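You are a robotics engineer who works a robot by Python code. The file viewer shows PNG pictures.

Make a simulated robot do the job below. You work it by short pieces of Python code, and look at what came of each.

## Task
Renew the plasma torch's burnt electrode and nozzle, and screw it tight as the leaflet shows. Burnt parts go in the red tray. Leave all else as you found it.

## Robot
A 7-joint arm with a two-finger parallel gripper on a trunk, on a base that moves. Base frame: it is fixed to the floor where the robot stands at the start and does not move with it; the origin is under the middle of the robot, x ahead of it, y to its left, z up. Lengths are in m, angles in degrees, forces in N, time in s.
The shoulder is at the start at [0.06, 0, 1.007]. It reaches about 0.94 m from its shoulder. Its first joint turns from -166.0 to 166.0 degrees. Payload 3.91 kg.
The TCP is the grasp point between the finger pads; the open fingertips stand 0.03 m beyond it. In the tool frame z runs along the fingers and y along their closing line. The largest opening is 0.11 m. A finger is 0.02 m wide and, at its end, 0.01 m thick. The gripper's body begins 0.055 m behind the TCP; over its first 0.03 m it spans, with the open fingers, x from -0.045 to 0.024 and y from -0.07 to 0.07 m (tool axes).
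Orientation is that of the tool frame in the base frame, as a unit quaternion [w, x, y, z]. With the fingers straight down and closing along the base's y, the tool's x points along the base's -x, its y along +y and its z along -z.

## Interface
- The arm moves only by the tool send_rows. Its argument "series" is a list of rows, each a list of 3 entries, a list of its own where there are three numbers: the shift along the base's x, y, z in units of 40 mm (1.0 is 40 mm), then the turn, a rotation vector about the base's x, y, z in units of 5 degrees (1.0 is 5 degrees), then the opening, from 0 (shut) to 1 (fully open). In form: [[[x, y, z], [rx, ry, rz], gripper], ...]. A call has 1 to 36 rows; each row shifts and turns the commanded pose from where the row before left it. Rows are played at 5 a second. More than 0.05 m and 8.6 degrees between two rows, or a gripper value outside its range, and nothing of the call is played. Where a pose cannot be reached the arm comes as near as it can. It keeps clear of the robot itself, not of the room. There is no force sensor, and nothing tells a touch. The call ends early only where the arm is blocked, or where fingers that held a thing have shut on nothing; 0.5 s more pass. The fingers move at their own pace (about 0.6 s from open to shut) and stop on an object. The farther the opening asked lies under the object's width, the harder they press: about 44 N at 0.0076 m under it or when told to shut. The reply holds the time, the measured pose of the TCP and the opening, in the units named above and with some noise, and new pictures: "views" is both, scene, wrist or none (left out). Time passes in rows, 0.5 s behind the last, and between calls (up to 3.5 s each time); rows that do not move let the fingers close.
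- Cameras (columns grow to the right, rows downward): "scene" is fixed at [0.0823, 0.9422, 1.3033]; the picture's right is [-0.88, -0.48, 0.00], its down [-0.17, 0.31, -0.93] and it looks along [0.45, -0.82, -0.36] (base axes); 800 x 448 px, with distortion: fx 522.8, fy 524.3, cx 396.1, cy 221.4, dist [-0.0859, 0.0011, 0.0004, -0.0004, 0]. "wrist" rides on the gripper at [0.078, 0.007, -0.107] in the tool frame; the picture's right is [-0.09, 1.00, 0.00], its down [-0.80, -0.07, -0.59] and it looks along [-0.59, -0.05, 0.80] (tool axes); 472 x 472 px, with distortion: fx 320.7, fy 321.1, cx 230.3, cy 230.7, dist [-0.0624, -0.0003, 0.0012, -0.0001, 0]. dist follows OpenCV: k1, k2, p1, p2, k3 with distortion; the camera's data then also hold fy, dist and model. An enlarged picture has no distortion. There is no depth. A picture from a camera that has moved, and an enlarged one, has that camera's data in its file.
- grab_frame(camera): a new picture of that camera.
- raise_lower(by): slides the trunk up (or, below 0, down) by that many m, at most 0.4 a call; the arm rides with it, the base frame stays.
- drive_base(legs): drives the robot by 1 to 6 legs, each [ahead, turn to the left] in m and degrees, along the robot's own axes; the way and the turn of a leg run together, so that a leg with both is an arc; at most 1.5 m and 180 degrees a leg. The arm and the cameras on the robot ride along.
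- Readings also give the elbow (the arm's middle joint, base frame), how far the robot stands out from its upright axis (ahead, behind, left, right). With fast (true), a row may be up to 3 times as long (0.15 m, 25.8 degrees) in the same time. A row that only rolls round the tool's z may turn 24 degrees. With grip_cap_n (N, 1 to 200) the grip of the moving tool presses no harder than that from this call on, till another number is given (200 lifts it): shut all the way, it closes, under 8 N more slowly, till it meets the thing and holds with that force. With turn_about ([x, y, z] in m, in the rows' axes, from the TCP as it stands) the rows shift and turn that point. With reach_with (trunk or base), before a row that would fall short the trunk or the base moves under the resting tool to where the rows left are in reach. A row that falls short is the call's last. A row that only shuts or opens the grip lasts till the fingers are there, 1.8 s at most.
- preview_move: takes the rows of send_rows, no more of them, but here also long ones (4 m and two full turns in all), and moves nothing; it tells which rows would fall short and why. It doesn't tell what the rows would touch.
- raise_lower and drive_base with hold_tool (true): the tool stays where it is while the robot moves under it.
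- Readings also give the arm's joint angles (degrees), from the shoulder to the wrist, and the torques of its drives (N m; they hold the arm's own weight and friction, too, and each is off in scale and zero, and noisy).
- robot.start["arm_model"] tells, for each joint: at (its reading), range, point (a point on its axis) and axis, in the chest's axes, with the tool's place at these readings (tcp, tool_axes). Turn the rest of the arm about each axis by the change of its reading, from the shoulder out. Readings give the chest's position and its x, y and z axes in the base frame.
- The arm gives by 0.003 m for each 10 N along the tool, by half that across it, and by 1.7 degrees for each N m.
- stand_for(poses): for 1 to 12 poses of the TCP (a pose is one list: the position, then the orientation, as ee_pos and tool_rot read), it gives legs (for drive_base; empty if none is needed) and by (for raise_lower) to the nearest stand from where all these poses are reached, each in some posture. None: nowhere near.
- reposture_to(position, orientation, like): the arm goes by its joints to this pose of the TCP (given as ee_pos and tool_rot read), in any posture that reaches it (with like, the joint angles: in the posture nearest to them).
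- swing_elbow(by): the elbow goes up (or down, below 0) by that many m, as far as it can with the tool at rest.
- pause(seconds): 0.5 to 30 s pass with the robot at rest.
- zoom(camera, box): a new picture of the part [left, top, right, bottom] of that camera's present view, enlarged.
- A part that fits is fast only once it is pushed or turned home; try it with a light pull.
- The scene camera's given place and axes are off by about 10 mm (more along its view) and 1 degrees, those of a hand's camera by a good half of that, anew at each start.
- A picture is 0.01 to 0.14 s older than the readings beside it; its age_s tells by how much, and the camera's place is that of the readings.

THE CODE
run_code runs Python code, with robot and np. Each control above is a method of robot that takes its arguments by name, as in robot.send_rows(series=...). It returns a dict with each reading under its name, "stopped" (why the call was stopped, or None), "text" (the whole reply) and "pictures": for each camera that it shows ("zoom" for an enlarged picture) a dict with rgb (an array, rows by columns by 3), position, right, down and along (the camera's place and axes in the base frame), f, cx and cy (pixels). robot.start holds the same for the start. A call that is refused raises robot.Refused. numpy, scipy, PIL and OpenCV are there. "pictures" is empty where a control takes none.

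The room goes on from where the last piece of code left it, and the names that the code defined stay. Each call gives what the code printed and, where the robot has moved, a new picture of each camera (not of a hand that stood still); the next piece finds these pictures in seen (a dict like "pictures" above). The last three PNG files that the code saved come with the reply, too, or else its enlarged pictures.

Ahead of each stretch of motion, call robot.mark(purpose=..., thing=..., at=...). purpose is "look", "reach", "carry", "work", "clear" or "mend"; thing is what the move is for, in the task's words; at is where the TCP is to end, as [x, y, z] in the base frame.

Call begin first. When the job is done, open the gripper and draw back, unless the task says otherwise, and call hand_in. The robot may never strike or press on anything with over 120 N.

Request:
begin()

```text
The code runs in /workdir/runs/start0.
clock: 0.0
ee_pos: [0.3531, 0.1876, 1.197]
tool_rot: [-0.001, 0.001, 1.0, 0.0]
gripper_width: 0.1102
joint angles: [-38.3, -6.1, -5.1, 100.1, -0.5, 85.9, 33.3]
joint torques: [0.13, -4.84, -0.13, -6.63, 0.04, -0.02, -0.12]
elbow: [0.0607, -0.005, 1.3889]
trunk travel left (down, up): [-0.452, 0.158]
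robot x, y, heading: [0.0014, -0.0002, 0.1]
stands out: [0.408, 0.25, 0.259, 0.258]
chest position: [-0.0002, 0.0013, 1.0085]
chest axes: [[1.0, 0.0, 0.0], [0.0, 1.0, -0.0001], [0.0, 0.0001, 1.0]]
at 0 s; pictures: scene, wrist
```

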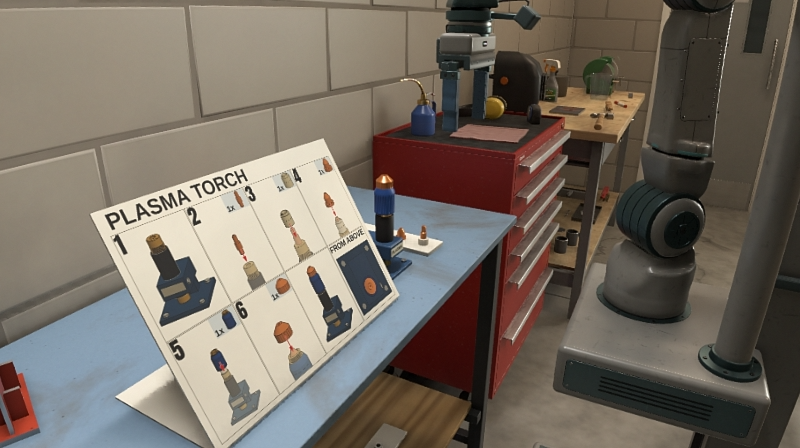

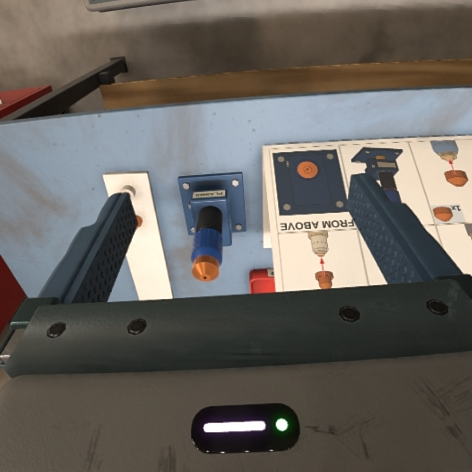

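```python
print(robot.start.keys())
for k,v in robot.start.items():
    if k!='pictures': print(k, v)
from PIL import Image
def sv(p,name):
    Image.fromarray(p['rgb']).save(name)
r=robot.zoom(camera='scene',box=[80,130,420,448]); print(r['text']); sv(r['pictures']['zoom'],'a.png')
r=robot.zoom(camera='scene',box=[340,160,460,290]); sv(r['pictures']['zoom'],'b.png')
r=robot.zoom(camera='wrist',box=[90,150,290,320]); sv(r['pictures']['zoom'],'c.png')
print({k:v for k,v in r['pictures']['zoom'].items() if k!='rgb'})
```

```text
dict_keys(['stopped', 'text', 'clock', 'ee_pos', 'tool_rot', 'gripper_width', 'joint angles', 'joint torques', 'elbow', 'trunk travel left (down, up)', 'robot x, y, heading', 'stands out', 'chest position', 'chest axes', 'pictures', 'arm_model'])
stopped None
text clock: 0.0
ee_pos: [0.3531, 0.1876, 1.197]
tool_rot: [-0.001, 0.001, 1.0, 0.0]
gripper_width: 0.1102
joint angles: [-38.3, -6.1, -5.1, 100.1, -0.5, 85.9, 33.3]
joint torques: [0.13, -4.84, -0.13, -6.63, 0.04, -0.02, -0.12]
elbow: [0.0607, -0.005, 1.3889]
trunk travel left (down, up): [-0.452, 0.158]
robot x, y, heading: [0.0014, -0.0002, 0.1]
stands out: [0.408, 0.25, 0.259, 0.258]
chest position: [-0.0002, 0.0013, 1.0085]
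chest axes: [[1.0, 0.0, 0.0], [0.0, 1.0, -0.0001], [0.0, 0.0001, 1.0]]
clock 0.0
ee_pos [0.3531, 0.1876, 1.197]
tool_rot [-0.001, 0.001, 1.0, 0.0]
gripper_width 0.1102
joint angles [-38.3, -6.1, -5.1, 100.1, -0.5, 85.9, 33.3]
joint torques [0.13, -4.84, -0.13, -6.63, 0.04, -0.02, -0.12]
elbow [0.0607, -0.005, 1.3889]
trunk travel left (down, up) [-0.452, 0.158]
robot x, y, heading [0.0014, -0.0002, 0.1]
stands out [0.408, 0.25, 0.259, 0.258]
chest position [-0.0002, 0.0013, 1.0085]
chest axes [[1.0, 0.0, 0.0], [0.0, 1.0, -0.0001], [0.0, 0.0001, 1.0]]
arm_model {'at': [-38.33, -6.06, -5.11, 100.11, -0.54, 85.92, 33.29], 'range': [[-164.0, 164.0], [-84.0, 118.0], [-147.0, 147.0], [2.0, 147.0], [-164.0, 164.0], [-115.0, 115.0], [-172.0, 172.0]], 'point': [[0.06, -0.0001, -0.1599], [0.06, -0.0001, 0.0001], [0.0506, -0.0076, 0.1134], [0.06, -0.0045, 0.3819], [0.1558, 0.058, 0.4117], [0.3543, 0.1883, 0.3947], [0.3543, 0.1883, 0.3247]], 'axis': [[0.0, 0.0001, -1.0], [-0.6202, 0.7844, 0.0001], [-0.0828, -0.0656, 0.9944], [-0.5483, 0.8363, 0.0095], [0.8338, 0.5475, -0.0711], [-0.5488, 0.8359, 0.0001], [0.0, 0.0002, -1.0]], 'slides': [False, False, False, False, False, False, False], 'tcp': [0.3543, 0.1884, 0.1897], 'tool_axes': [[-1.0, 0.0, 0.0], [0.0, 1.0, 0.0002], [0.0, 0.0002, -1.0]]}
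1.35 times; it has an f, cx and cy of its own
{'position': array([0.2776, 0.1965, 1.3036]), 'right': array([ 0.0877,  0.9961, -0.0014]), 'down': array([ 0.8003, -0.0696,  0.5956]), 'along': array([ 0.5932, -0.0534, -0.8033]), 'f': 746.3, 'cx': 332.1, 'cy': 225.9, 'age_s': 0.036}
at 0 s; pictures: a.png, b.png, c.png
```

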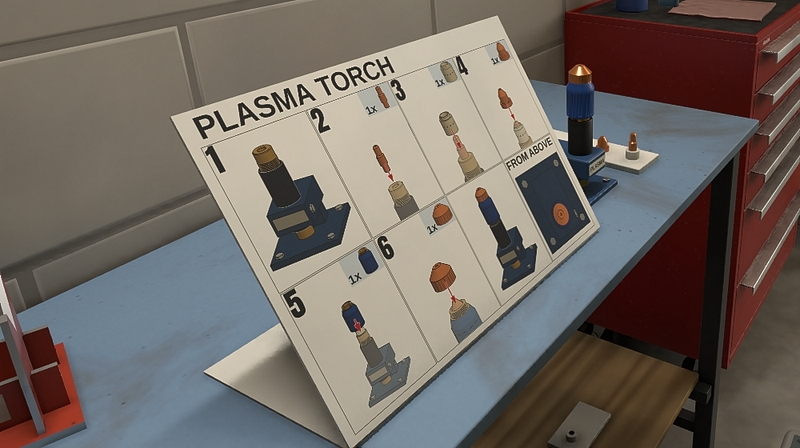

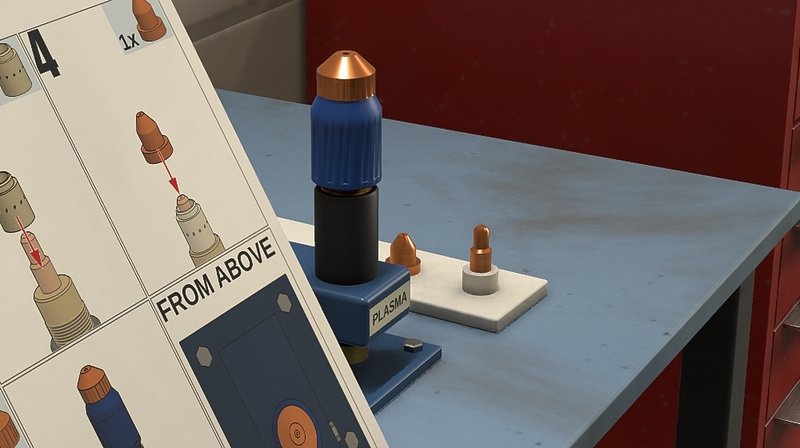

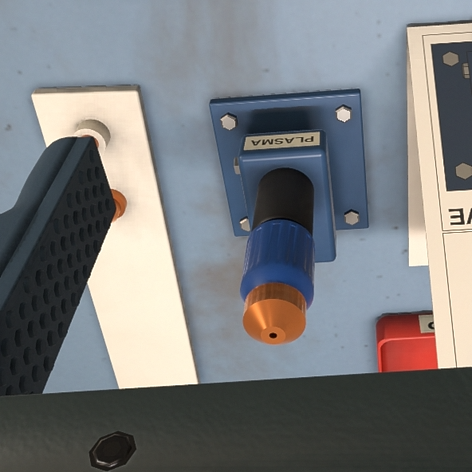

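```python
for i,b in enumerate([[170,180,290,300],[260,150,370,270],[160,290,280,430]]):
    r=robot.zoom(camera='scene',box=b); sv(r['pictures']['zoom'],f'a{i}.png')
```

```text
at 0 s; pictures: a0.png, a1.png, a2.png
```

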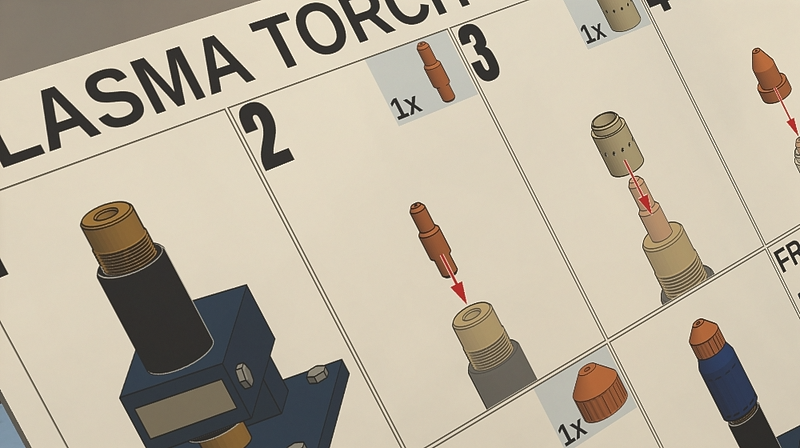

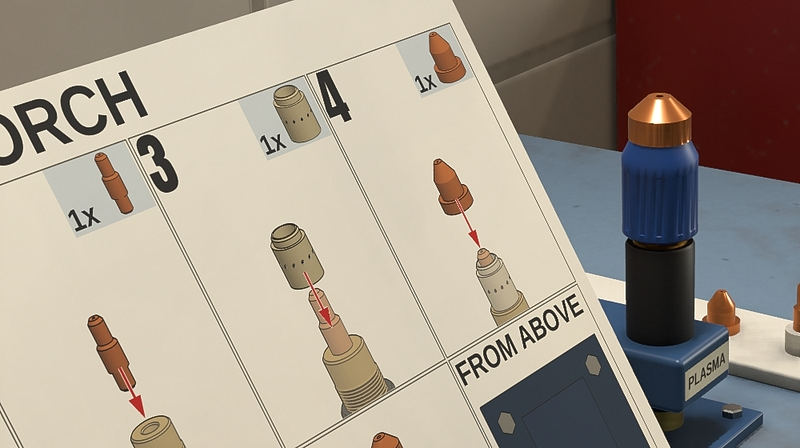

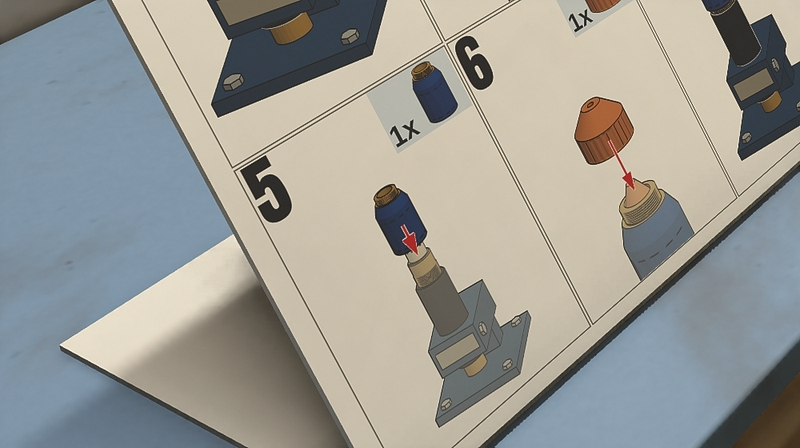

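```python
for i,b in enumerate([[230,270,330,390],[290,225,400,350]]):
    r=robot.zoom(camera='scene',box=b); sv(r['pictures']['zoom'],f'a{i}.png')
r=robot.zoom(camera='wrist',box=[250,120,472,310]); sv(r['pictures']['zoom'],f'a2.png')
```

```text
at 0 s; pictures: a0.png, a1.png, a2.png
```

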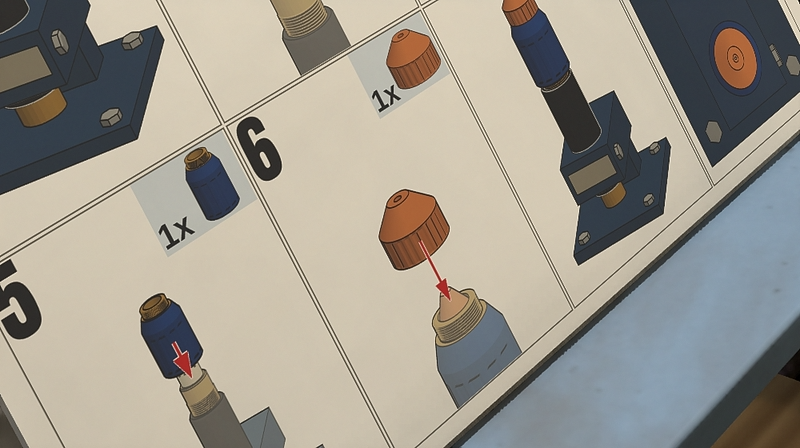

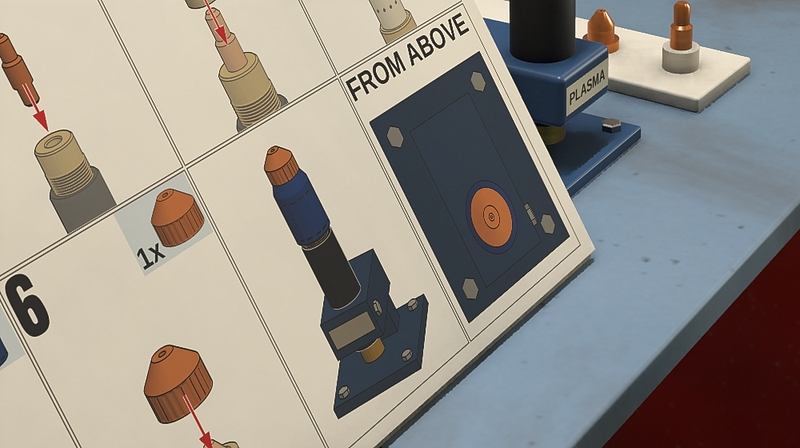

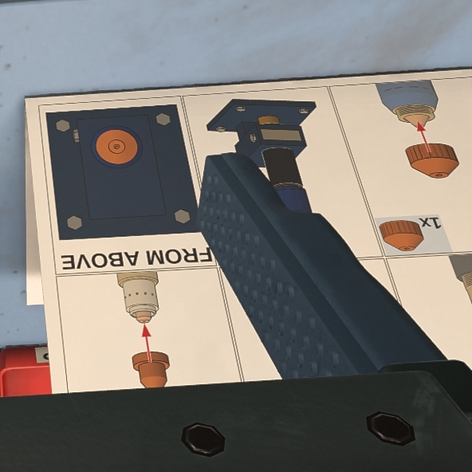

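```python
import cv2, json, pickle
from scipy.spatial.transform import Rotation as Rot
from scipy.optimize import least_squares
for c in ['scene','wrist']:
    print(c,{k:v for k,v in robot.start['pictures'][c].items() if k!='rgb'})
def ray(p,uv):
    u,v=uv
    if 'dist' in p and p['dist'] is not None:
        K=np.array([[p['f'],0,p['cx']],[0,p.get('fy',p['f']),p['cy']],[0,0,1]])
        x,y=cv2.undistortPoints(np.array([[[u,v]]],float),K,np.array(p['dist'],float))[0,0]
    else:
        x=(u-p['cx'])/p['f']; y=(v-p['cy'])/p.get('fy',p['f'])
    d=np.array(p['along'])+x*np.array(p['right'])+y*np.array(p['down'])
    return np.array(p['position']),d/np.linalg.norm(d)
def tri(rays):
    A=np.zeros((3,3));b=np.zeros(3)
    for o,d in rays:
        M=np.eye(3)-np.outer(d,d);A+=M;b+=M@o
    X=np.linalg.solve(A,b)
    return X,[np.linalg.norm(np.cross(X-o,d)) for o,d in rays]
def onz(p,uv,z):
    o,d=ray(p,uv);return o+d*(z-o[2])/d[2]
Z={}
def zm(cam,box,name):
    r=robot.zoom(camera=cam,box=box);p=r['pictures']['zoom'];Z[name]=p;sv(p,name+'.png');return p
ps=zm('scene',[340,160,460,290],'s0')
pw=zm('wrist',[160,160,290,290],'w0')
pw2=zm('wrist',[85,160,185,260],'w0b')
print({k:v for k,v in ps.items() if k!='rgb'})
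print(r.keys())
```

```text
scene {'position': array([0.0823, 0.9422, 1.3033]), 'right': array([-0.8789, -0.477 ,  0.    ]), 'down': array([-0.1707,  0.3145, -0.9338]), 'along': array([ 0.4454, -0.8207, -0.3578]), 'f': 522.8, 'cx': 396.1, 'cy': 221.4, 'fy': 524.3, 'dist': array([-0.0859,  0.0011,  0.0004, -0.0004,  0.    ]), 'model': 'radial', 'age_s': 0.042}
wrist {'position': array([0.2776, 0.1965, 1.3036]), 'right': array([ 0.0877,  0.9961, -0.0014]), 'down': array([ 0.8003, -0.0696,  0.5956]), 'along': array([ 0.5932, -0.0534, -0.8033]), 'f': 320.7, 'cx': 230.3, 'cy': 230.7, 'fy': 321.1, 'dist': array([-0.0624, -0.0003,  0.0012, -0.0001,  0.    ]), 'model': 'radial', 'age_s': 0.036}
{'position': array([0.0823, 0.9422, 1.3033]), 'right': array([-0.8789, -0.477 ,  0.    ]), 'down': array([-0.1707,  0.3145, -0.9338]), 'along': array([ 0.4454, -0.8207, -0.3578]), 'f': 1801.5, 'cx': 386.3, 'cy': 211.6, 'age_s': 0.042}
dict_keys(['stopped', 'text', '2.01 times; it has an f, cx and cy of its own', 'pictures'])
at 0 s; pictures: s0.png, w0.png, w0b.png
```

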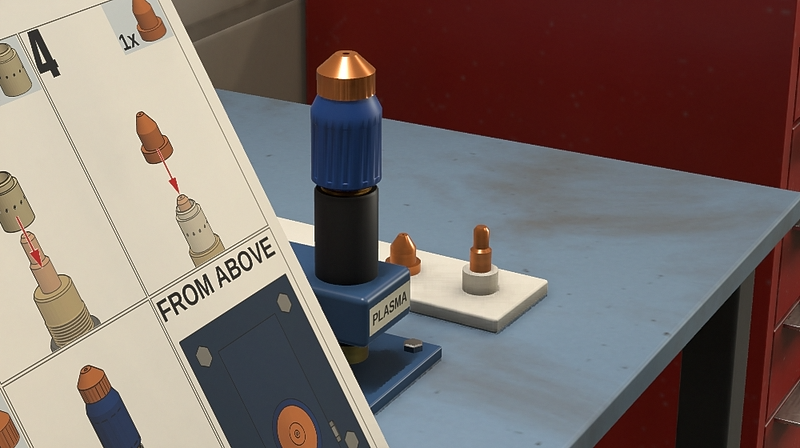

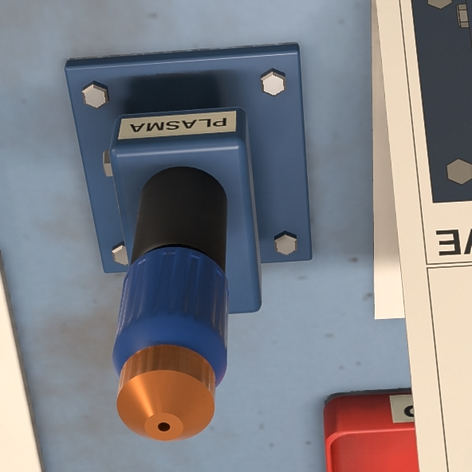

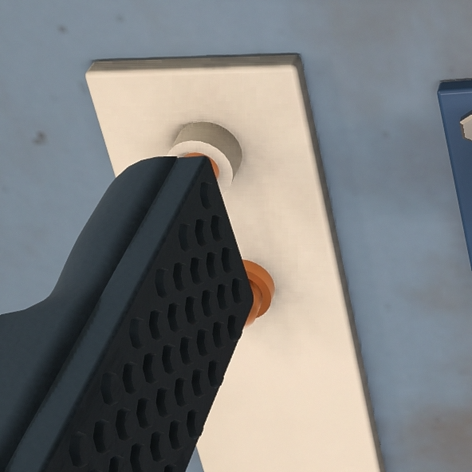

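```python
print('tip',tri([ray(ps,(346,53)),ray(pw,(163.5,427))]))
print('bolt',tri([ray(ps,(413,342)),ray(pw,(94,96))]))
print('base corner',tri([ray(ps,(441,346)),ray(pw,(65,66))]))
print('plate c1',tri([ray(ps,(548,280)),ray(pw2,(86,71))]))
print('plate c2',tri([ray(ps,(499,320)),ray(pw2,(295,66))]))
pa=zm('scene',[425,40,505,140],'s1')
pb=zm('scene',[365,168,405,222],'s2')
pc=zm('scene',[390,218,440,256],'s3')
```

```text
tip (array([0.53864474, 0.14406797, 1.03995892]), [np.float64(0.0012776003657723914), np.float64(0.001277600365772372)])
bolt (array([0.51582878, 0.1056749 , 0.86039962]), [np.float64(0.002930233808248538), np.float64(0.0029302338082484967)])
base corner (array([0.50280731, 0.09496219, 0.85630235]), [np.float64(0.003199417410901562), np.float64(0.00319941741090158)])
plate c1 (array([ 0.48525449, -0.01974939,  0.85840585]), [np.float64(0.0036431770214011574), np.float64(0.0036431770214009167)])
plate c2 (array([0.48799528, 0.04969287, 0.85850127]), [np.float64(0.002242977501614091), np.float64(0.0022429775016140213)])
at 0 s; pictures: s1.png, s2.png, s3.png
```

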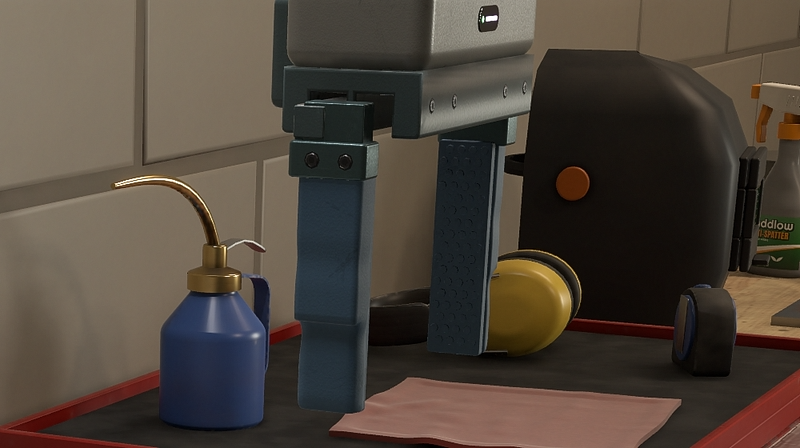

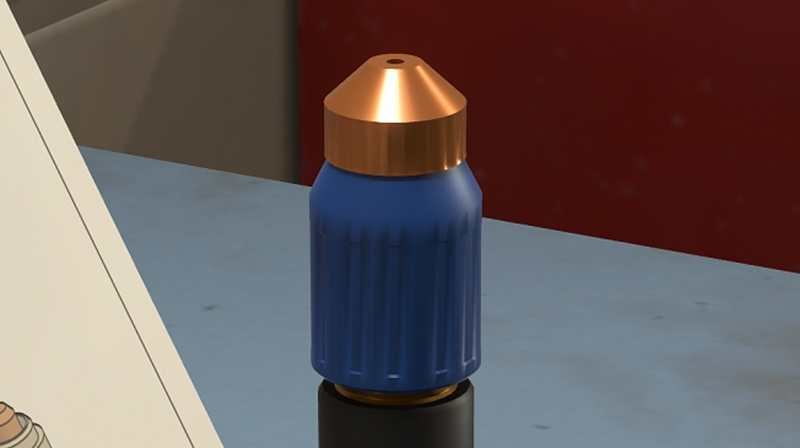

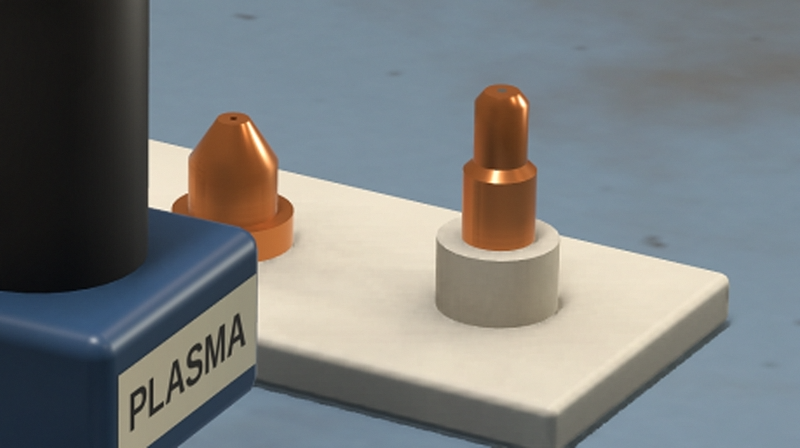

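```python
S0=robot.start['pictures']['scene'];W0=robot.start['pictures']['wrist']
print('leaf BR',tri([ray(S0,(399.5,296)),ray(W0,(262,145))]))
# top corner: intersect scene ray with plane of edge seen by wrist
o,d1=ray(W0,(262,145));_,d2=ray(W0,(276,292));n=np.cross(d1,d2)
os_,ds=ray(S0,(325,139));t=n@(o-os_)/(n@ds);print('leaf TR',os_+t*ds)
print('leaf BL',onz(S0,(222,452),0.852))
print('foot',onz(W0,(264,248),0.852),onz(S0,(116,396),0.852))
print('tray',onz(W0,(250,270),0.86))
print('table edge',onz(W0,(0,120),0.85),onz(W0,(470,90),0.85),onz(S0,(517,216),0.85))
print('elec',onz(pc,(497,305),0.858),onz(pw2,(208,150),0.858))
print('noz',onz(pc,(233,240),0.858),onz(pw2,(243,287),0.858))
pa=zm('scene',[420,0,560,130],'s1')
pa=zm('scene',[0,330,120,448],'s2')
```

```text
leaf BR (array([0.46123078, 0.22722954, 0.85226806]), [np.float64(0.0022238733201647705), np.float64(0.0022238733201647705)])
leaf TR [0.60997593 0.22483716 1.11578975]
leaf BL [0.46947123 0.64386366 0.852     ]
foot [0.65555758 0.22436998 0.852     ] [0.66268251 0.64549944 0.852     ]
tray [0.70065699 0.19608732 0.86      ]
table edge [ 0.38366084 -0.14966548  0.85      ] [0.39971613 0.51791859 0.85      ] [ 0.3986103  -0.27507663  0.85      ]
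elec [0.52152149 0.01103294 0.858     ] [0.51438854 0.01172369 0.858     ]
noz [0.5777529  0.00705433 0.858     ] [0.57165357 0.00860908 0.858     ]
at 0 s; pictures: s1.png, s2.png
```

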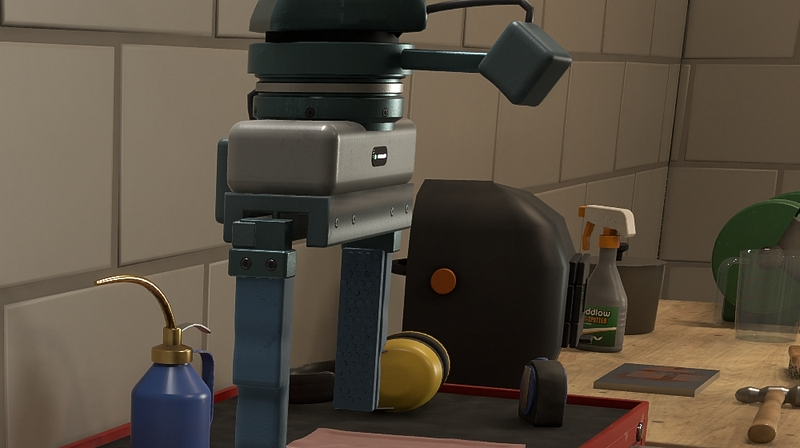

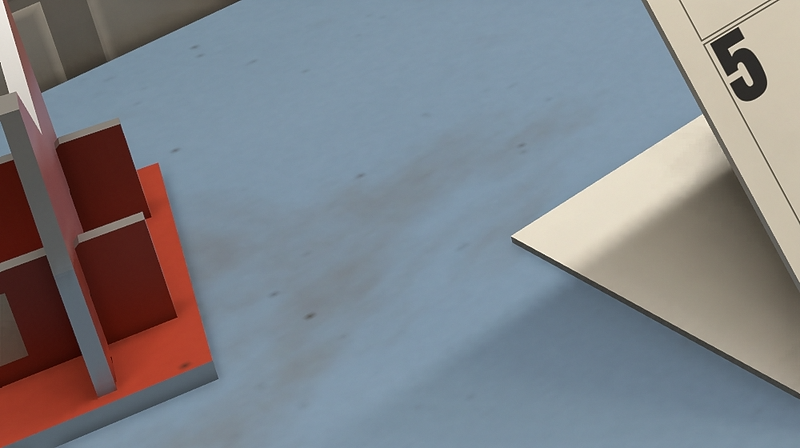

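```python
for i in range(5):
    r=robot.grab_frame(camera='wrist');p=r['pictures']['wrist'];print(p['position'],p['right'],p['along'])
print(r['text'])
pa=zm('wrist',[70,170,170,270],'fl')
pb=zm('wrist',[320,155,420,255],'fr')
print({k:v for k,v in pa.items() if k!='rgb'})
print({k:v for k,v in pb.items() if k!='rgb'})
```

```text
[0.2776 0.1965 1.3036] [ 0.0877  0.9961 -0.0014] [ 0.5932 -0.0534 -0.8033]
[0.2776 0.1965 1.3036] [ 0.0877  0.9961 -0.0014] [ 0.5932 -0.0534 -0.8033]
[0.2776 0.1965 1.3036] [ 0.0877  0.9961 -0.0014] [ 0.5932 -0.0534 -0.8033]
[0.2776 0.1965 1.3036] [ 0.0877  0.9961 -0.0014] [ 0.5932 -0.0534 -0.8033]
[0.2776 0.1965 1.3036] [ 0.0877  0.9961 -0.0014] [ 0.5932 -0.0534 -0.8033]
taken
{'position': array([0.2776, 0.1965, 1.3036]), 'right': array([ 0.0877,  0.9961, -0.0014]), 'down': array([ 0.8003, -0.0696,  0.5956]), 'along': array([ 0.5932, -0.0534, -0.8033]), 'f': 1470.3, 'cx': 749.1, 'cy': 286.7, 'age_s': 0.036}
{'position': array([0.2776, 0.1965, 1.3036]), 'right': array([ 0.0877,  0.9961, -0.0014]), 'down': array([ 0.8003, -0.0696,  0.5956]), 'along': array([ 0.5932, -0.0534, -0.8033]), 'f': 1442.5, 'cx': -405.7, 'cy': 355.7, 'age_s': 0.036}
at 0 s; pictures: fl.png, fr.png
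```

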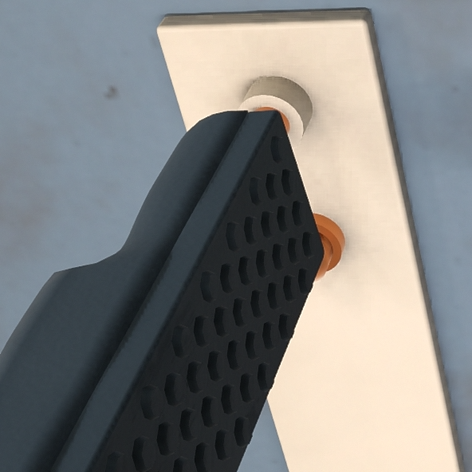

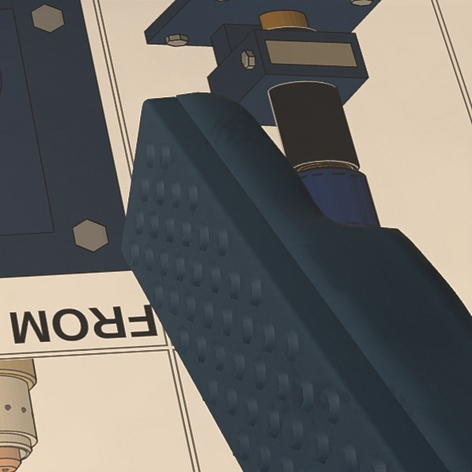

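```python
def proj(p,X):
    d=np.array(X)-p['position'];x=d@p['right']/(d@p['along']);y=d@p['down']/(d@p['along'])
    if 'dist' in p:
        k1,k2,p1,p2,k3=p['dist'];r2=x*x+y*y;s=1+k1*r2+k2*r2*r2
        x,y=x*s+2*p1*x*y+p2*(r2+2*x*x),y*s+p1*(r2+2*y*y)+2*p2*x*y
    return np.array([p['cx']+p['f']*x,p['cy']+p.get('fy',p['f'])*y])
def Rq(q): return Rot.from_quat([q[1],q[2],q[3],q[0]])
R0=Rq(robot.start['tool_rot']);P0=np.array(robot.start['ee_pos'])
camT=R0.inv().apply(W0['position']-P0);camR=R0.inv().as_matrix()@np.array([W0['right'],W0['down'],W0['along']]).T
print(camT,camR)
for nm,sy in(('fl',-1),('fr',1)):
    for sx in (1,-1):
        print(nm,sx,proj(Z[nm],P0+R0.apply([sx*0.01,sy*0.055,0.03])))
for sy in(-1,1):
    for sx in (1,-1):
        print('scene',sy,sx,proj(Z['s1'],P0+R0.apply([sx*0.01,sy*0.055,0.03])))
print('cam in scene',proj(Z['s1'],W0['position']),Z['s1']['f'])
def Rphi(phi): # tool down, camera (tool +x) toward azimuth phi
    return Rot.from_euler('z',phi-180,degrees=True)*Rot.from_quat([0,1,0,0])
d=(np.array([0.539,0.144,1.09])-P0)/0.04
r=robot.preview_move(series=[[list(d),[0,0,-18],0.6],[[0,0,-0.085/0.04],[0,0,0],0.6],[[0,0,0],[0,0,27],0.6],[[0,0,0],[0,0,27],0.6]]);print(r['text'])
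```

```text
[ 0.0757307   0.00874877 -0.10644877] [[-0.08571025 -0.7992448  -0.59491102]
 [ 0.99627341 -0.06800046 -0.05221189]
 [ 0.00122659 -0.59719954  0.80211189]]
fl 1 [190.42649359  48.38754723]
fl -1 [246.40244669 209.20356152]
fr 1 [106.40398616  38.86962303]
fr -1 [ 83.49515039 208.62963215]
scene -1 1 [409.6296692  391.75981961]
scene -1 -1 [369.81749954 388.58917136]
scene 1 1 [326.19949137 428.9744635 ]
scene 1 -1 [282.58662865 424.97607507]
cam in scene [537.71418541  85.95402108] 1733.1
every row is in reach
at 0 s; pictures: scene, wrist
```

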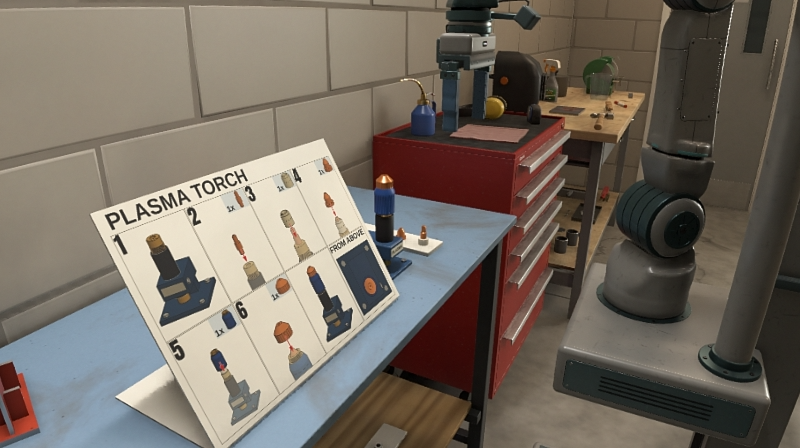

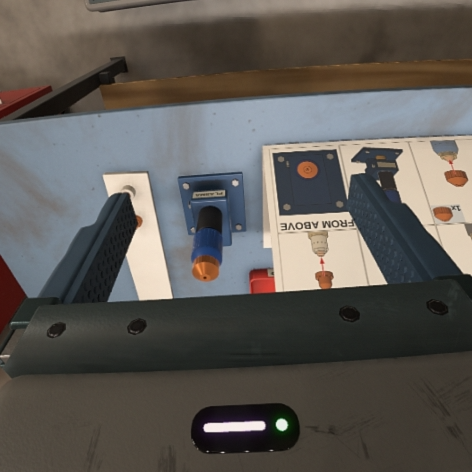

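```python
C={'p':np.array([0.3543,0.1884,1.1968]),'R':Rphi(180),'phi':180.,'g':1.0}
LOG=[]
def rd(r):
    R=Rq(r['tool_rot']);x=R.apply([1,0,0]);z=R.apply([0,0,1])
    LOG.append(dict(cmd=C['p'].copy(),R=C['R'],phi=C['phi'],r={k:v for k,v in r.items() if k!='pictures'}))
    s=f"t={r['clock']} stop={r['stopped']} cmd={np.round(C['p'],4)} phi={C['phi']:.1f} | ee={r['ee_pos']} d={np.round((np.array(r['ee_pos'])-C['p'])*1000,1)} phi={np.degrees(np.arctan2(x[1],x[0]))%360:.1f} tilt={np.round(np.degrees(z[:2]),2)} w={r['gripper_width']}"
    if 'wrist' in r['pictures']:
        p=r['pictures']['wrist'];Rc=np.array([p['right'],p['down'],p['along']]).T@camR.T
        t=p['position']-Rc@np.array([0.078,0.007,-0.107]);s+=f" dcam={np.round((t-C['p'])*1000,1)}";LOG[-1]['cam']={k:v for k,v in p.items() if k!='rgb'}
    print(s);print('   q',r['joint angles'],'tau',r['joint torques'])
def plan(wps,v=0.036,w=8.0,ease=True):
    # wps: list of (pos,phi,g); polyline, timed by the slower of shift and turn
    pts=[np.r_[C['p'],C['phi'],C['g']]]
    for p,phi,g in wps:
        l=pts[-1];pts.append(np.r_[l[:3] if p is None else p,l[3] if phi is None else phi,l[4] if g is None else g])
    out=[]
    for i,(a,b) in enumerate(zip(pts[:-1],pts[1:])):
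        vi=v[i] if hasattr(v,'__len__') else v
        n=max(1,int(np.ceil(max(np.linalg.norm(b[:3]-a[:3])/vi,abs(b[3]-a[3])/w)-1e-6)))
        out+=[a+(b-a)*(k+1)/n for k in range(n)]
    return out
def play(out,views='wrist',**kw):
    r=None
    for i in range(0,len(out),36):
        l=np.r_[C['p'],C['phi'],C['g']];rows=[]
        for o in out[i:i+36]:
            rows.append([[float(x) for x in (o[:3]-l[:3])/0.04],[0,0,float((o[3]-l[3])/5)],float(np.clip(o[4],0,1))]);l=o
        r=robot.send_rows(series=rows,views=views,**kw)
        C.update(p=l[:3].copy(),phi=float(l[3]),g=float(l[4]),R=Rphi(l[3]))
        rd(r)
        if r['stopped']: print(r['text']);break
    return r
def go(*wps,v=0.036,w=8.0,**kw): return play(plan(wps,v,w),**kw)
G=lambda w:w/0.11
def zm(cam,box,name,save=True):
    r=robot.zoom(camera=cam,box=[int(round(b)) for b in box]);p=r['pictures']['zoom'];p['cam']=cam;p['cmd']=C['p'].copy();p['phi']=C['phi'];p['log']=len(LOG)-1;Z[name]=p
    if save: sv(p,name+'.png')
    return p
robot.mark(purpose='reach',thing='blue retaining cap of the torch',at=[0.539,0.144,1.005])
r=go(([0.515,0.148,1.125],140,G(0.07)))
```

```text
t=1.8 stop=None cmd=[0.515 0.148 1.125] phi=140.0 | ee=[0.5172, 0.1493, 1.1253] d=[2.2 1.3 0.3] phi=140.0 tilt=[-0.03  0.25] w=0.0698 dcam=[ 2.3  0.9 -1. ]
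   q [-28.5, 14.5, -13.2, 87.8, 3.6, 78.0, 55.1] tau [-0.37, -9.88, -0.65, -6.39, 0.0, -0.11, -0.16]
at 2 s; pictures: scene, wrist
```

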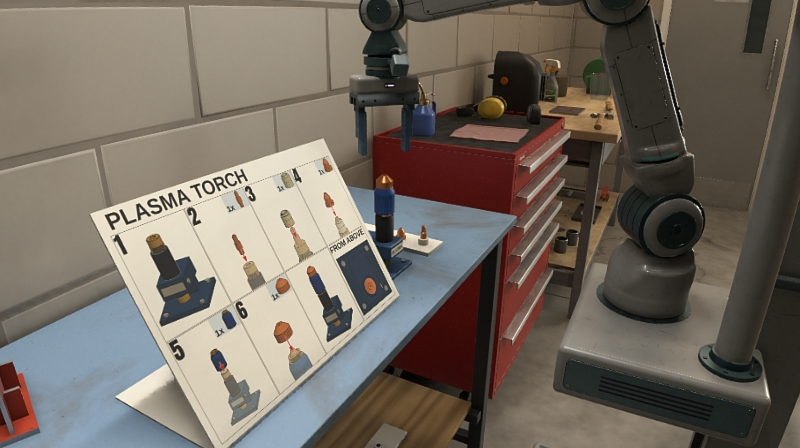

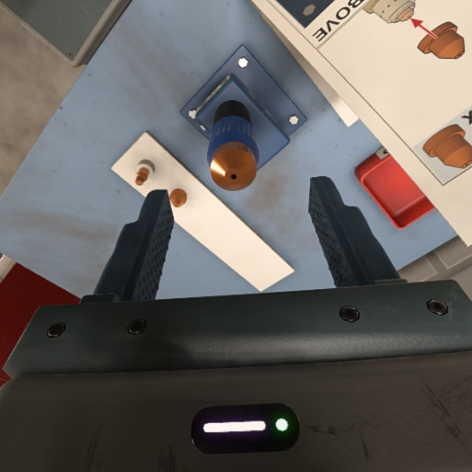

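```python
W1=seen['wrist'];print(W1['position'],LOG[-1]['cam']['position'])
zm('wrist',[165,40,320,195],'w1a')
zm('wrist',[105,125,205,225],'w1b')
zm('wrist',[240,165,370,295],'w1c')
```

```text
[0.4623 0.2039 1.2314] [0.4623 0.2039 1.2314]
at 2 s; pictures: w1a.png, w1b.png, w1c.png
```

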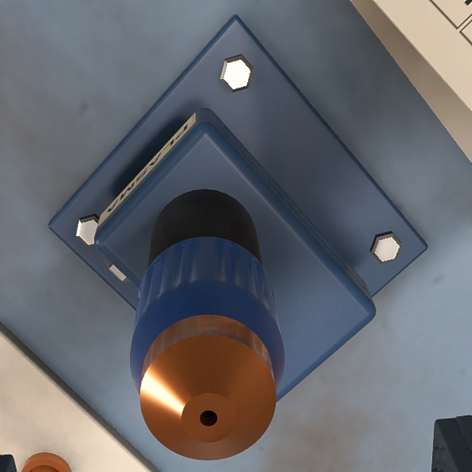

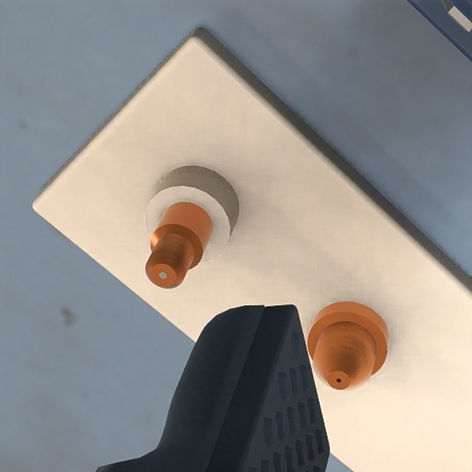

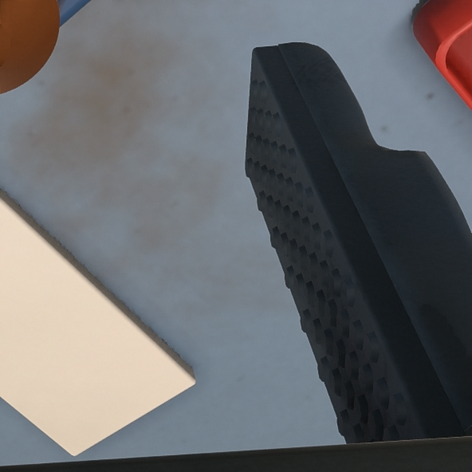

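```python
zm('wrist',[330,110,460,240],'w1d')
zm('scene',[330,120,450,200],'s1a')
```

```text
at 2 s; pictures: w1d.png, s1a.png
```

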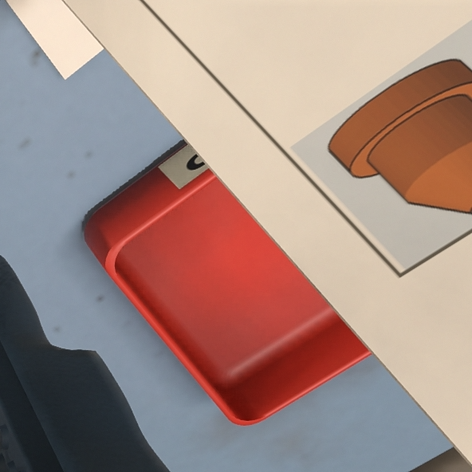

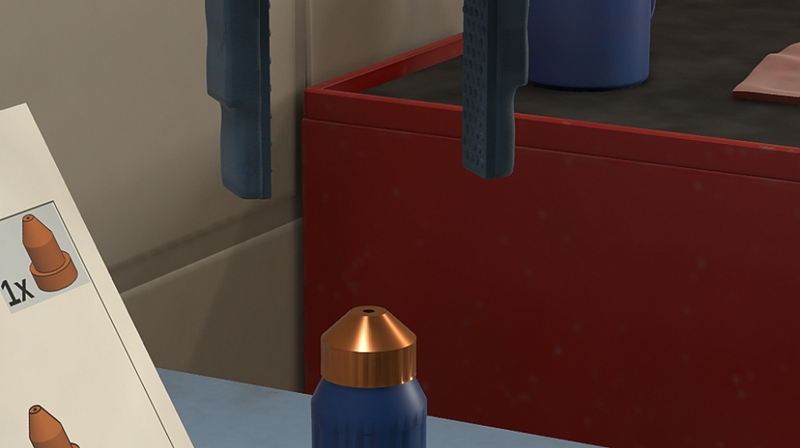

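```python
for k in Z:
    if 'cam' not in Z[k]:
        Z[k].update(cam='scene' if k[0]=='s' else 'wrist',cmd=np.array([0.3543,0.1884,1.1968]),phi=180.,log=-1)
Z['s3']=pc
camR0=Rot.from_matrix(Rphi(180).inv().as_matrix()@np.array([W0['right'],W0['down'],W0['along']]).T)
camR=camR0.as_matrix()
camT0=np.array([0.078,0.007,-0.107])
sR0=Rot.from_matrix(np.array([S0['right'],S0['down'],S0['along']]).T);sT0=S0['position']
OBS=[('s0','tip',346,53),('w0','tip',163.5,427),('w1a','tip',208,418),('s1a','tip',369,311),
('s0','b1',413,342.5),('w0','b1',94,96),('w1a','b1',87,232),
('w0','b2',273.5,84),('w1a','b2',236.5,74),('w0','b3',286.5,245),('w1a','b3',387,248),
('s0','pc1',548,280),('w0b','pc1',86,71),('w1b','pc1',32,207),
('s0','pc2',499,320),('w0b','pc2',295,66),('w1b','pc2',195,35),
('s3','et',503,89),('w1b','et',162.5,275),('s3','nt',233.5,118.5),('w1b','nt',338.5,380.5)]
# finger corners: (pic, sx, sy, opening, u, v)
FOBS=[('fl',1,-1,0.11,277,111),('fl',-1,-1,0.11,323,255),('fr',1,1,0.11,144,100),('fr',-1,1,0.11,122,256),
('w1b',1,-1,0.07,296,305),('w1b',-1,-1,0.07,330,450),('w1c',1,1,0.07,253,48),('w1c',-1,1,0.07,245,172),
('s1a',1,1,0.07,270,199),('s1a',1,-1,0.07,485,179),('s1a',-1,-1,0.07,463,172),('s1',1,-1,0.11,376,411),('s1',-1,-1,0.11,337,408)]
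def BA(verbose=True,sp=0.0005,sr=0.15):
    names=sorted({o[1] for o in OBS});frames=sorted({Z[o[0]]['log'] for o in OBS if Z[o[0]]['cam']=='wrist'}|{Z[o[0]]['log'] for o in FOBS if Z[o[0]]['cam']=='scene'})
    x0=np.r_[np.zeros(14),np.zeros(6*len(frames)),np.concatenate([tri([ray(Z[o[0]],o[2:4]) for o in OBS if o[1]==n])[0] for n in names])]
    def unpack(x):
        return dict(cT=camT0+x[:3],cR=camR0*Rot.from_rotvec(x[3:6]),sT=sT0+x[6:9],sR=sR0*Rot.from_rotvec(x[9:12]),fw=0.0095+x[12],fy=x[13],
          fr={f:x[14+6*i:20+6*i] for i,f in enumerate(frames)},P={n:x[14+6*len(frames)+3*i:][:3] for i,n in enumerate(names)})
    def res(x):
        K=unpack(x);e=[x[:3]/0.005,x[3:6]/np.radians(.6),x[6:9]/0.012,x[9:12]/np.radians(1),[x[12]/0.0005,x[13]/0.0005]]
        for f in frames: e+=[K['fr'][f][:3]/sp,K['fr'][f][3:]/np.radians(sr)]
        for o in OBS: e.append((proj(cal(Z[o[0]],K),K['P'][o[1]])-o[2:4])/(o[4] if len(o)>4 else (2.5 if o[1][:2]=='pc' else 1.0)))
        for n,sx,sy,w,u,v in FOBS:
            T,R=toolpose(Z[n],K);e.append((proj(cal(Z[n],K),T+R.apply([sx*K['fw'],sy*(w/2+K['fy']),0.03]))-[u,v])/2.5)
        return np.concatenate(e)
    s=least_squares(res,x0,x_scale=0.001,loss='soft_l1',f_scale=2.5);K=unpack(s.x)
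    if verbose:
        sd=np.sqrt(np.diag(np.linalg.inv(s.jac.T@s.jac)))
        print('cost',s.cost,'cam',np.round(s.x[:3]*1e3,1),np.round(sd[:3]*1e3,1),np.round(np.degrees(s.x[3:6]),2),'scene',np.round(s.x[6:9]*1e3,1),np.round(np.degrees(s.x[9:12]),2),np.round(s.x[12:14]*1e3,2))
        for f in frames: print(' fr',f,np.round(K['fr'][f][:3]*1e3,2),np.round(np.degrees(K['fr'][f][3:]),2))
        for i,n in enumerate(names): print(' ',n,np.round(K['P'][n],4),np.round(sd[14+6*len(frames)+3*i:][:3]*1e3,1))
        e=s.fun[14+6*len(frames):].reshape(-1,2);print([(o[:2],np.round(x,1).tolist()) for o,x in zip(OBS+FOBS,e) if np.abs(x).max()>1.5])
    return K
def toolpose(p,K):
    d=K['fr'].get(p['log'],np.zeros(6));return p['cmd']+d[:3],Rot.from_rotvec(d[3:])*Rphi(p['phi'])
def cal(p,K=None):
    K=K or CAL
    q={k:p[k] for k in('f','cx','cy','fy','dist') if k in p}
    if p['cam']=='scene': T,R=K['sT'],K['sR']
    else:
        t,r=toolpose(p,K);T=t+r.apply(K['cT']);R=r*K['cR']
    M=R.as_matrix();q.update(position=T,right=M[:,0],down=M[:,1],along=M[:,2]);return q
CAL=BA()
```

```text
cost 12.032625917004639 cam [ 5.6 -2.9 -3.2] [0.7 0.7 1. ] [ 0.32 -0.36  0.01] scene [  2.1 -20.5   7. ] [-0.19  0.76 -0.65] [0.16 0.23]
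 fr -1 [-0.07  0.02 -0.03] [-0.07 -0.02  0.06]
 fr 0 [0.06 0.01 0.02] [ 0.05  0.01 -0.07]
  b1 [0.4956 0.1009 0.8767] [1.3 1.2 2.1]
  b2 [0.4973 0.1762 0.8754] [1.3 1.1 2.6]
  b3 [0.5793 0.1756 0.8765] [1.9 1.2 3.3]
  et [0.4971 0.0123 0.9164] [1.3 1.6 2.3]
  nt [0.5512 0.0087 0.8987] [1.6 1.9 2.7]
  pc1 [ 0.4663 -0.0211  0.8741] [1.5 2.  3. ]
  pc2 [0.4698 0.047  0.8744] [1.4 1.5 2.7]
  tip [0.5192 0.1399 1.0513] [0.7 0.6 0.9]
[(('s1a', -1), [-0.4, -1.8])]
at 2 s; pictures: none, as the robot has not moved
```

```python
S0.update(cam='scene',cmd=np.array([0.3543,0.1884,1.1968]),phi=180.,log=-1);W0.update(cam='wrist',cmd=S0['cmd'],phi=180.,log=-1)
Sc,Wc=cal(S0),cal(W0)
print('leaf BR',tri([ray(Sc,(399.5,296)),ray(Wc,(262,145))]))
o,d1=ray(Wc,(262,145));_,d2=ray(Wc,(276,292));n=np.cross(d1,d2)
os_,ds=ray(Sc,(325,139));t=n@(o-os_)/(n@ds);print('leaf TR',os_+t*ds)
robot.mark(purpose='reach',thing='blue retaining cap of the torch',at=[0.519,0.140,1.015])
r=go(([0.5192,0.140,1.08],90,G(0.06)),w=7.2)
zm('wrist',[160,10,330,180],'w2a')
zm('wrist',[150,150,320,320],'w2b')
zm('scene',[340,140,440,210],'s2a')
```

```text
leaf BR (array([0.44399831, 0.21878875, 0.86810984]), [np.float64(3.6768126568507375e-05), np.float64(3.676812656851059e-05)])
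leaf TR [0.5896279  0.21794643 1.12309576]
t=4.0 stop=None cmd=[0.5192 0.14   1.08  ] phi=90.0 | ee=[0.5211, 0.1411, 1.0808] d=[1.9 1.1 0.8] phi=89.9 tilt=[0.16 0.16] w=0.0597 dcam=[ 1.6 -1.3 -0.8]
   q [-32.7, 16.1, -19.7, 93.7, 5.7, 71.1, 102.0] tau [-0.03, -9.62, -0.82, -6.56, 0.07, -0.13, -0.13]
at 4 s; pictures: scene, wrist, w2a.png, w2b.png, s2a.png
```

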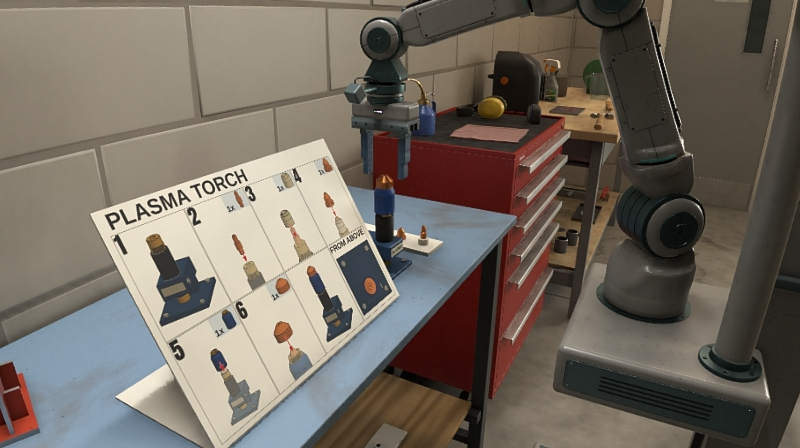

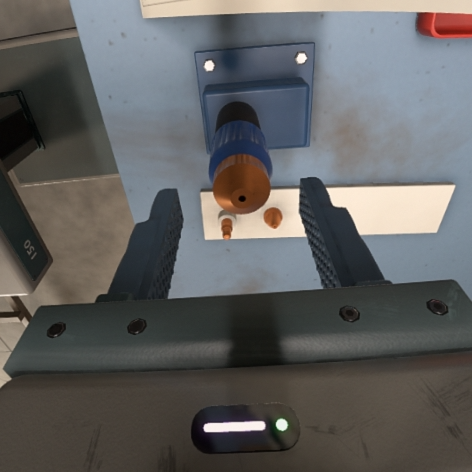

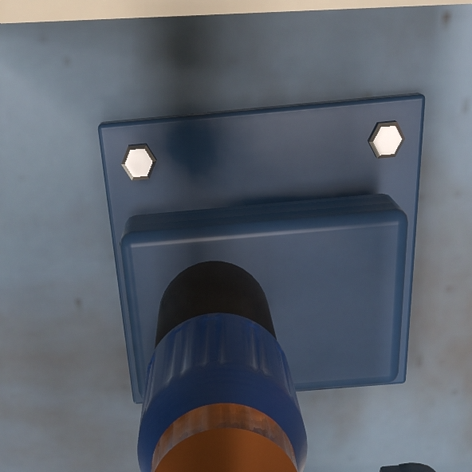

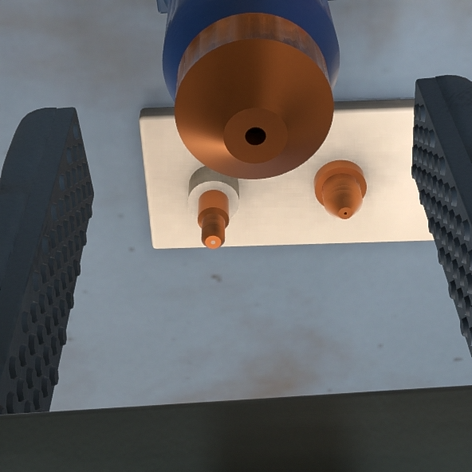

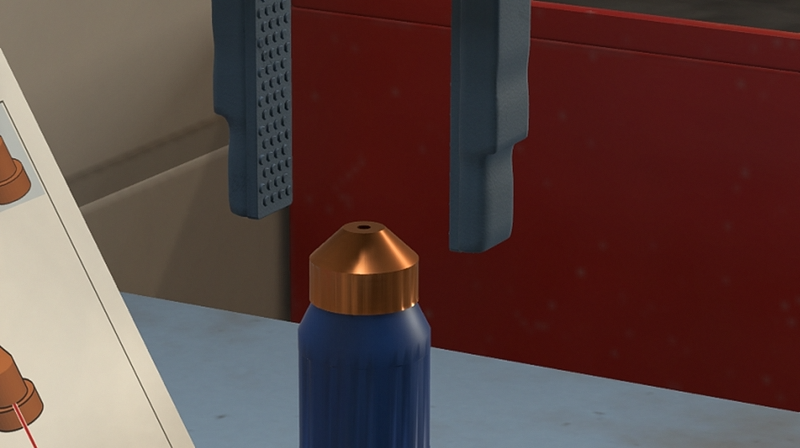

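```python
OBS+=[('w2a','b2',138.5,163),('w2a','b3',386.5,140),('w2b','tip',255.5,136),('w2b','et',213,242),('w2b','nt',345.5,213),('w2b','pc1',152,248),('w2b','pc2',139,116),('s2a','tip',363.5,227)]
FOBS+=[('w2b',1,-1,.06,75,108),('w2b',-1,-1,.06,93,196),('w2b',1,1,.06,417,79),('w2b',-1,1,.06,413,170),('s2a',1,1,.06,258,218),('s2a',-1,1,.06,292,205),('s2a',1,-1,.06,450,251)]
CAL=BA()
def axis_z(p,uv,xy):
    # nearest point of the ray to the vertical axis through xy: height and signed side offset
    q=cal(p);o,d=ray(q,uv);t=(np.array(xy)-o[:2])@d[:2]/(d[:2]@d[:2]);X=o+t*d
    n=np.array([d[1],-d[0]]);n/=np.linalg.norm(n)
    return round(float(X[2]),4),round(float((X[:2]-xy)@n*1000),2)
A=CAL['P']['tip'][:2]
p=zm('scene',[365,168,405,222],'s2b')
for nm,uv in [('shield cone base L',(324,103)),('R',(467,103)),('shield bot L',(325,155)),('R',(466,155)),('cap sh L',(309,197)),('R',(482,197)),('cap bot L',(311,362)),('R',(481,362)),('black L',(318,392)),('R',(474,392))]:
    print(nm,axis_z(p,uv,A))
```

```text
cost 18.234719131592108 cam [ 5.9 -3.8 -3.8] [0.6 0.5 0.8] [ 0.34 -0.08  0.09] scene [ -1.2 -18.2  13.7] [-0.58  0.58 -0.48] [0.17 0.46]
 fr -1 [-0.15 -0.02 -0.12] [-0.06 -0.03  0.03]
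 fr 0 [ 0.61  0.4  -0.3 ] [ 0.13  0.03 -0.06]
 fr 1 [-0.42 -0.34  0.4 ] [-0.06 -0.01  0.01]
  b1 [0.4968 0.1018 0.874 ] [0.8 0.8 1.6]
  b2 [0.4982 0.1776 0.8736] [0.7 0.7 1.9]
  b3 [0.581  0.1771 0.8743] [1.1 0.8 2.4]
  et [0.4985 0.0121 0.9132] [0.8 1.1 1.7]
  nt [0.553  0.0086 0.8953] [1.  1.3 2. ]
  pc1 [ 0.4674 -0.021   0.871 ] [1.  1.5 2.4]
  pc2 [0.471  0.0475 0.8711] [0.9 1.1 2.1]
  tip [0.5202 0.1402 1.0502] [0.4 0.5 0.6]
[(('s1a', -1), [-0.2, -2.3])]
shield cone base L (1.0409, -15.19)
R (1.041, 15.62)
shield bot L (1.0291, -15.01)
R (1.0293, 15.52)
cap sh L (1.0196, -18.51)
R (1.0198, 19.08)
cap bot L (0.9813, -18.22)
R (0.9815, 19.27)
black L (0.9743, -16.7)
R (0.9744, 17.79)
at 4 s; pictures: s2b.png
```

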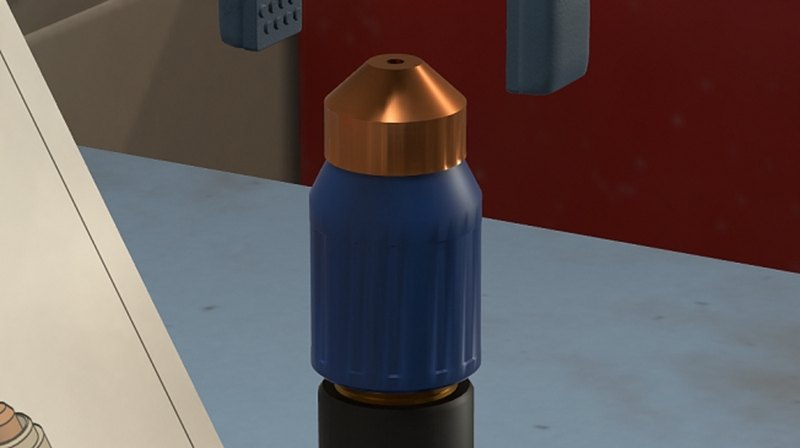

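```python
A=np.array([0.5203,0.1403])
robot.mark(purpose='reach',thing='blue retaining cap of the torch',at=[*A,1.017])
r=go(([*A,1.017],90,G(0.054)),(None,None,0),v=0.022)
zm('scene',[365,168,405,222],'s3a')
zm('wrist',[160,130,340,310],'w3a')
robot.mark(purpose='work',thing='unscrew the blue retaining cap',at=[*A,1.0175])
r=go(([*A,1.0175],200,0),w=14)
zm('scene',[365,168,405,222],'s4a')
```

```text
t=5.9 stop=None cmd=[0.5203 0.1403 1.017 ] phi=90.0 | ee=[0.5205, 0.1415, 1.0166] d=[ 0.2  1.2 -0.4] phi=89.9 tilt=[ 0.16 -0.  ] w=0.0376 dcam=[ 1.4  0.2 -1.7]
   q [-32.3, 19.3, -18.9, 100.1, 7.0, 61.7, 101.2] tau [-0.46, -10.61, -0.51, -5.2, 0.32, 0.72, -0.15]
t=7.9 stop=None cmd=[0.5203 0.1403 1.0175] phi=200.0 | ee=[0.5195, 0.1399, 1.0169] d=[-0.8 -0.4 -0.6] phi=200.0 tilt=[-0.11 -0.02] w=0.0376 dcam=[ 0.7 -0.6 -1.1]
   q [-16.6, 18.3, 0.4, 100.2, -0.1, 61.5, -3.0] tau [-1.01, -11.31, 1.25, -7.77, 0.61, -0.45, -0.18]
at 8 s; pictures: scene, wrist, s3a.png, w3a.png, s4a.png
```

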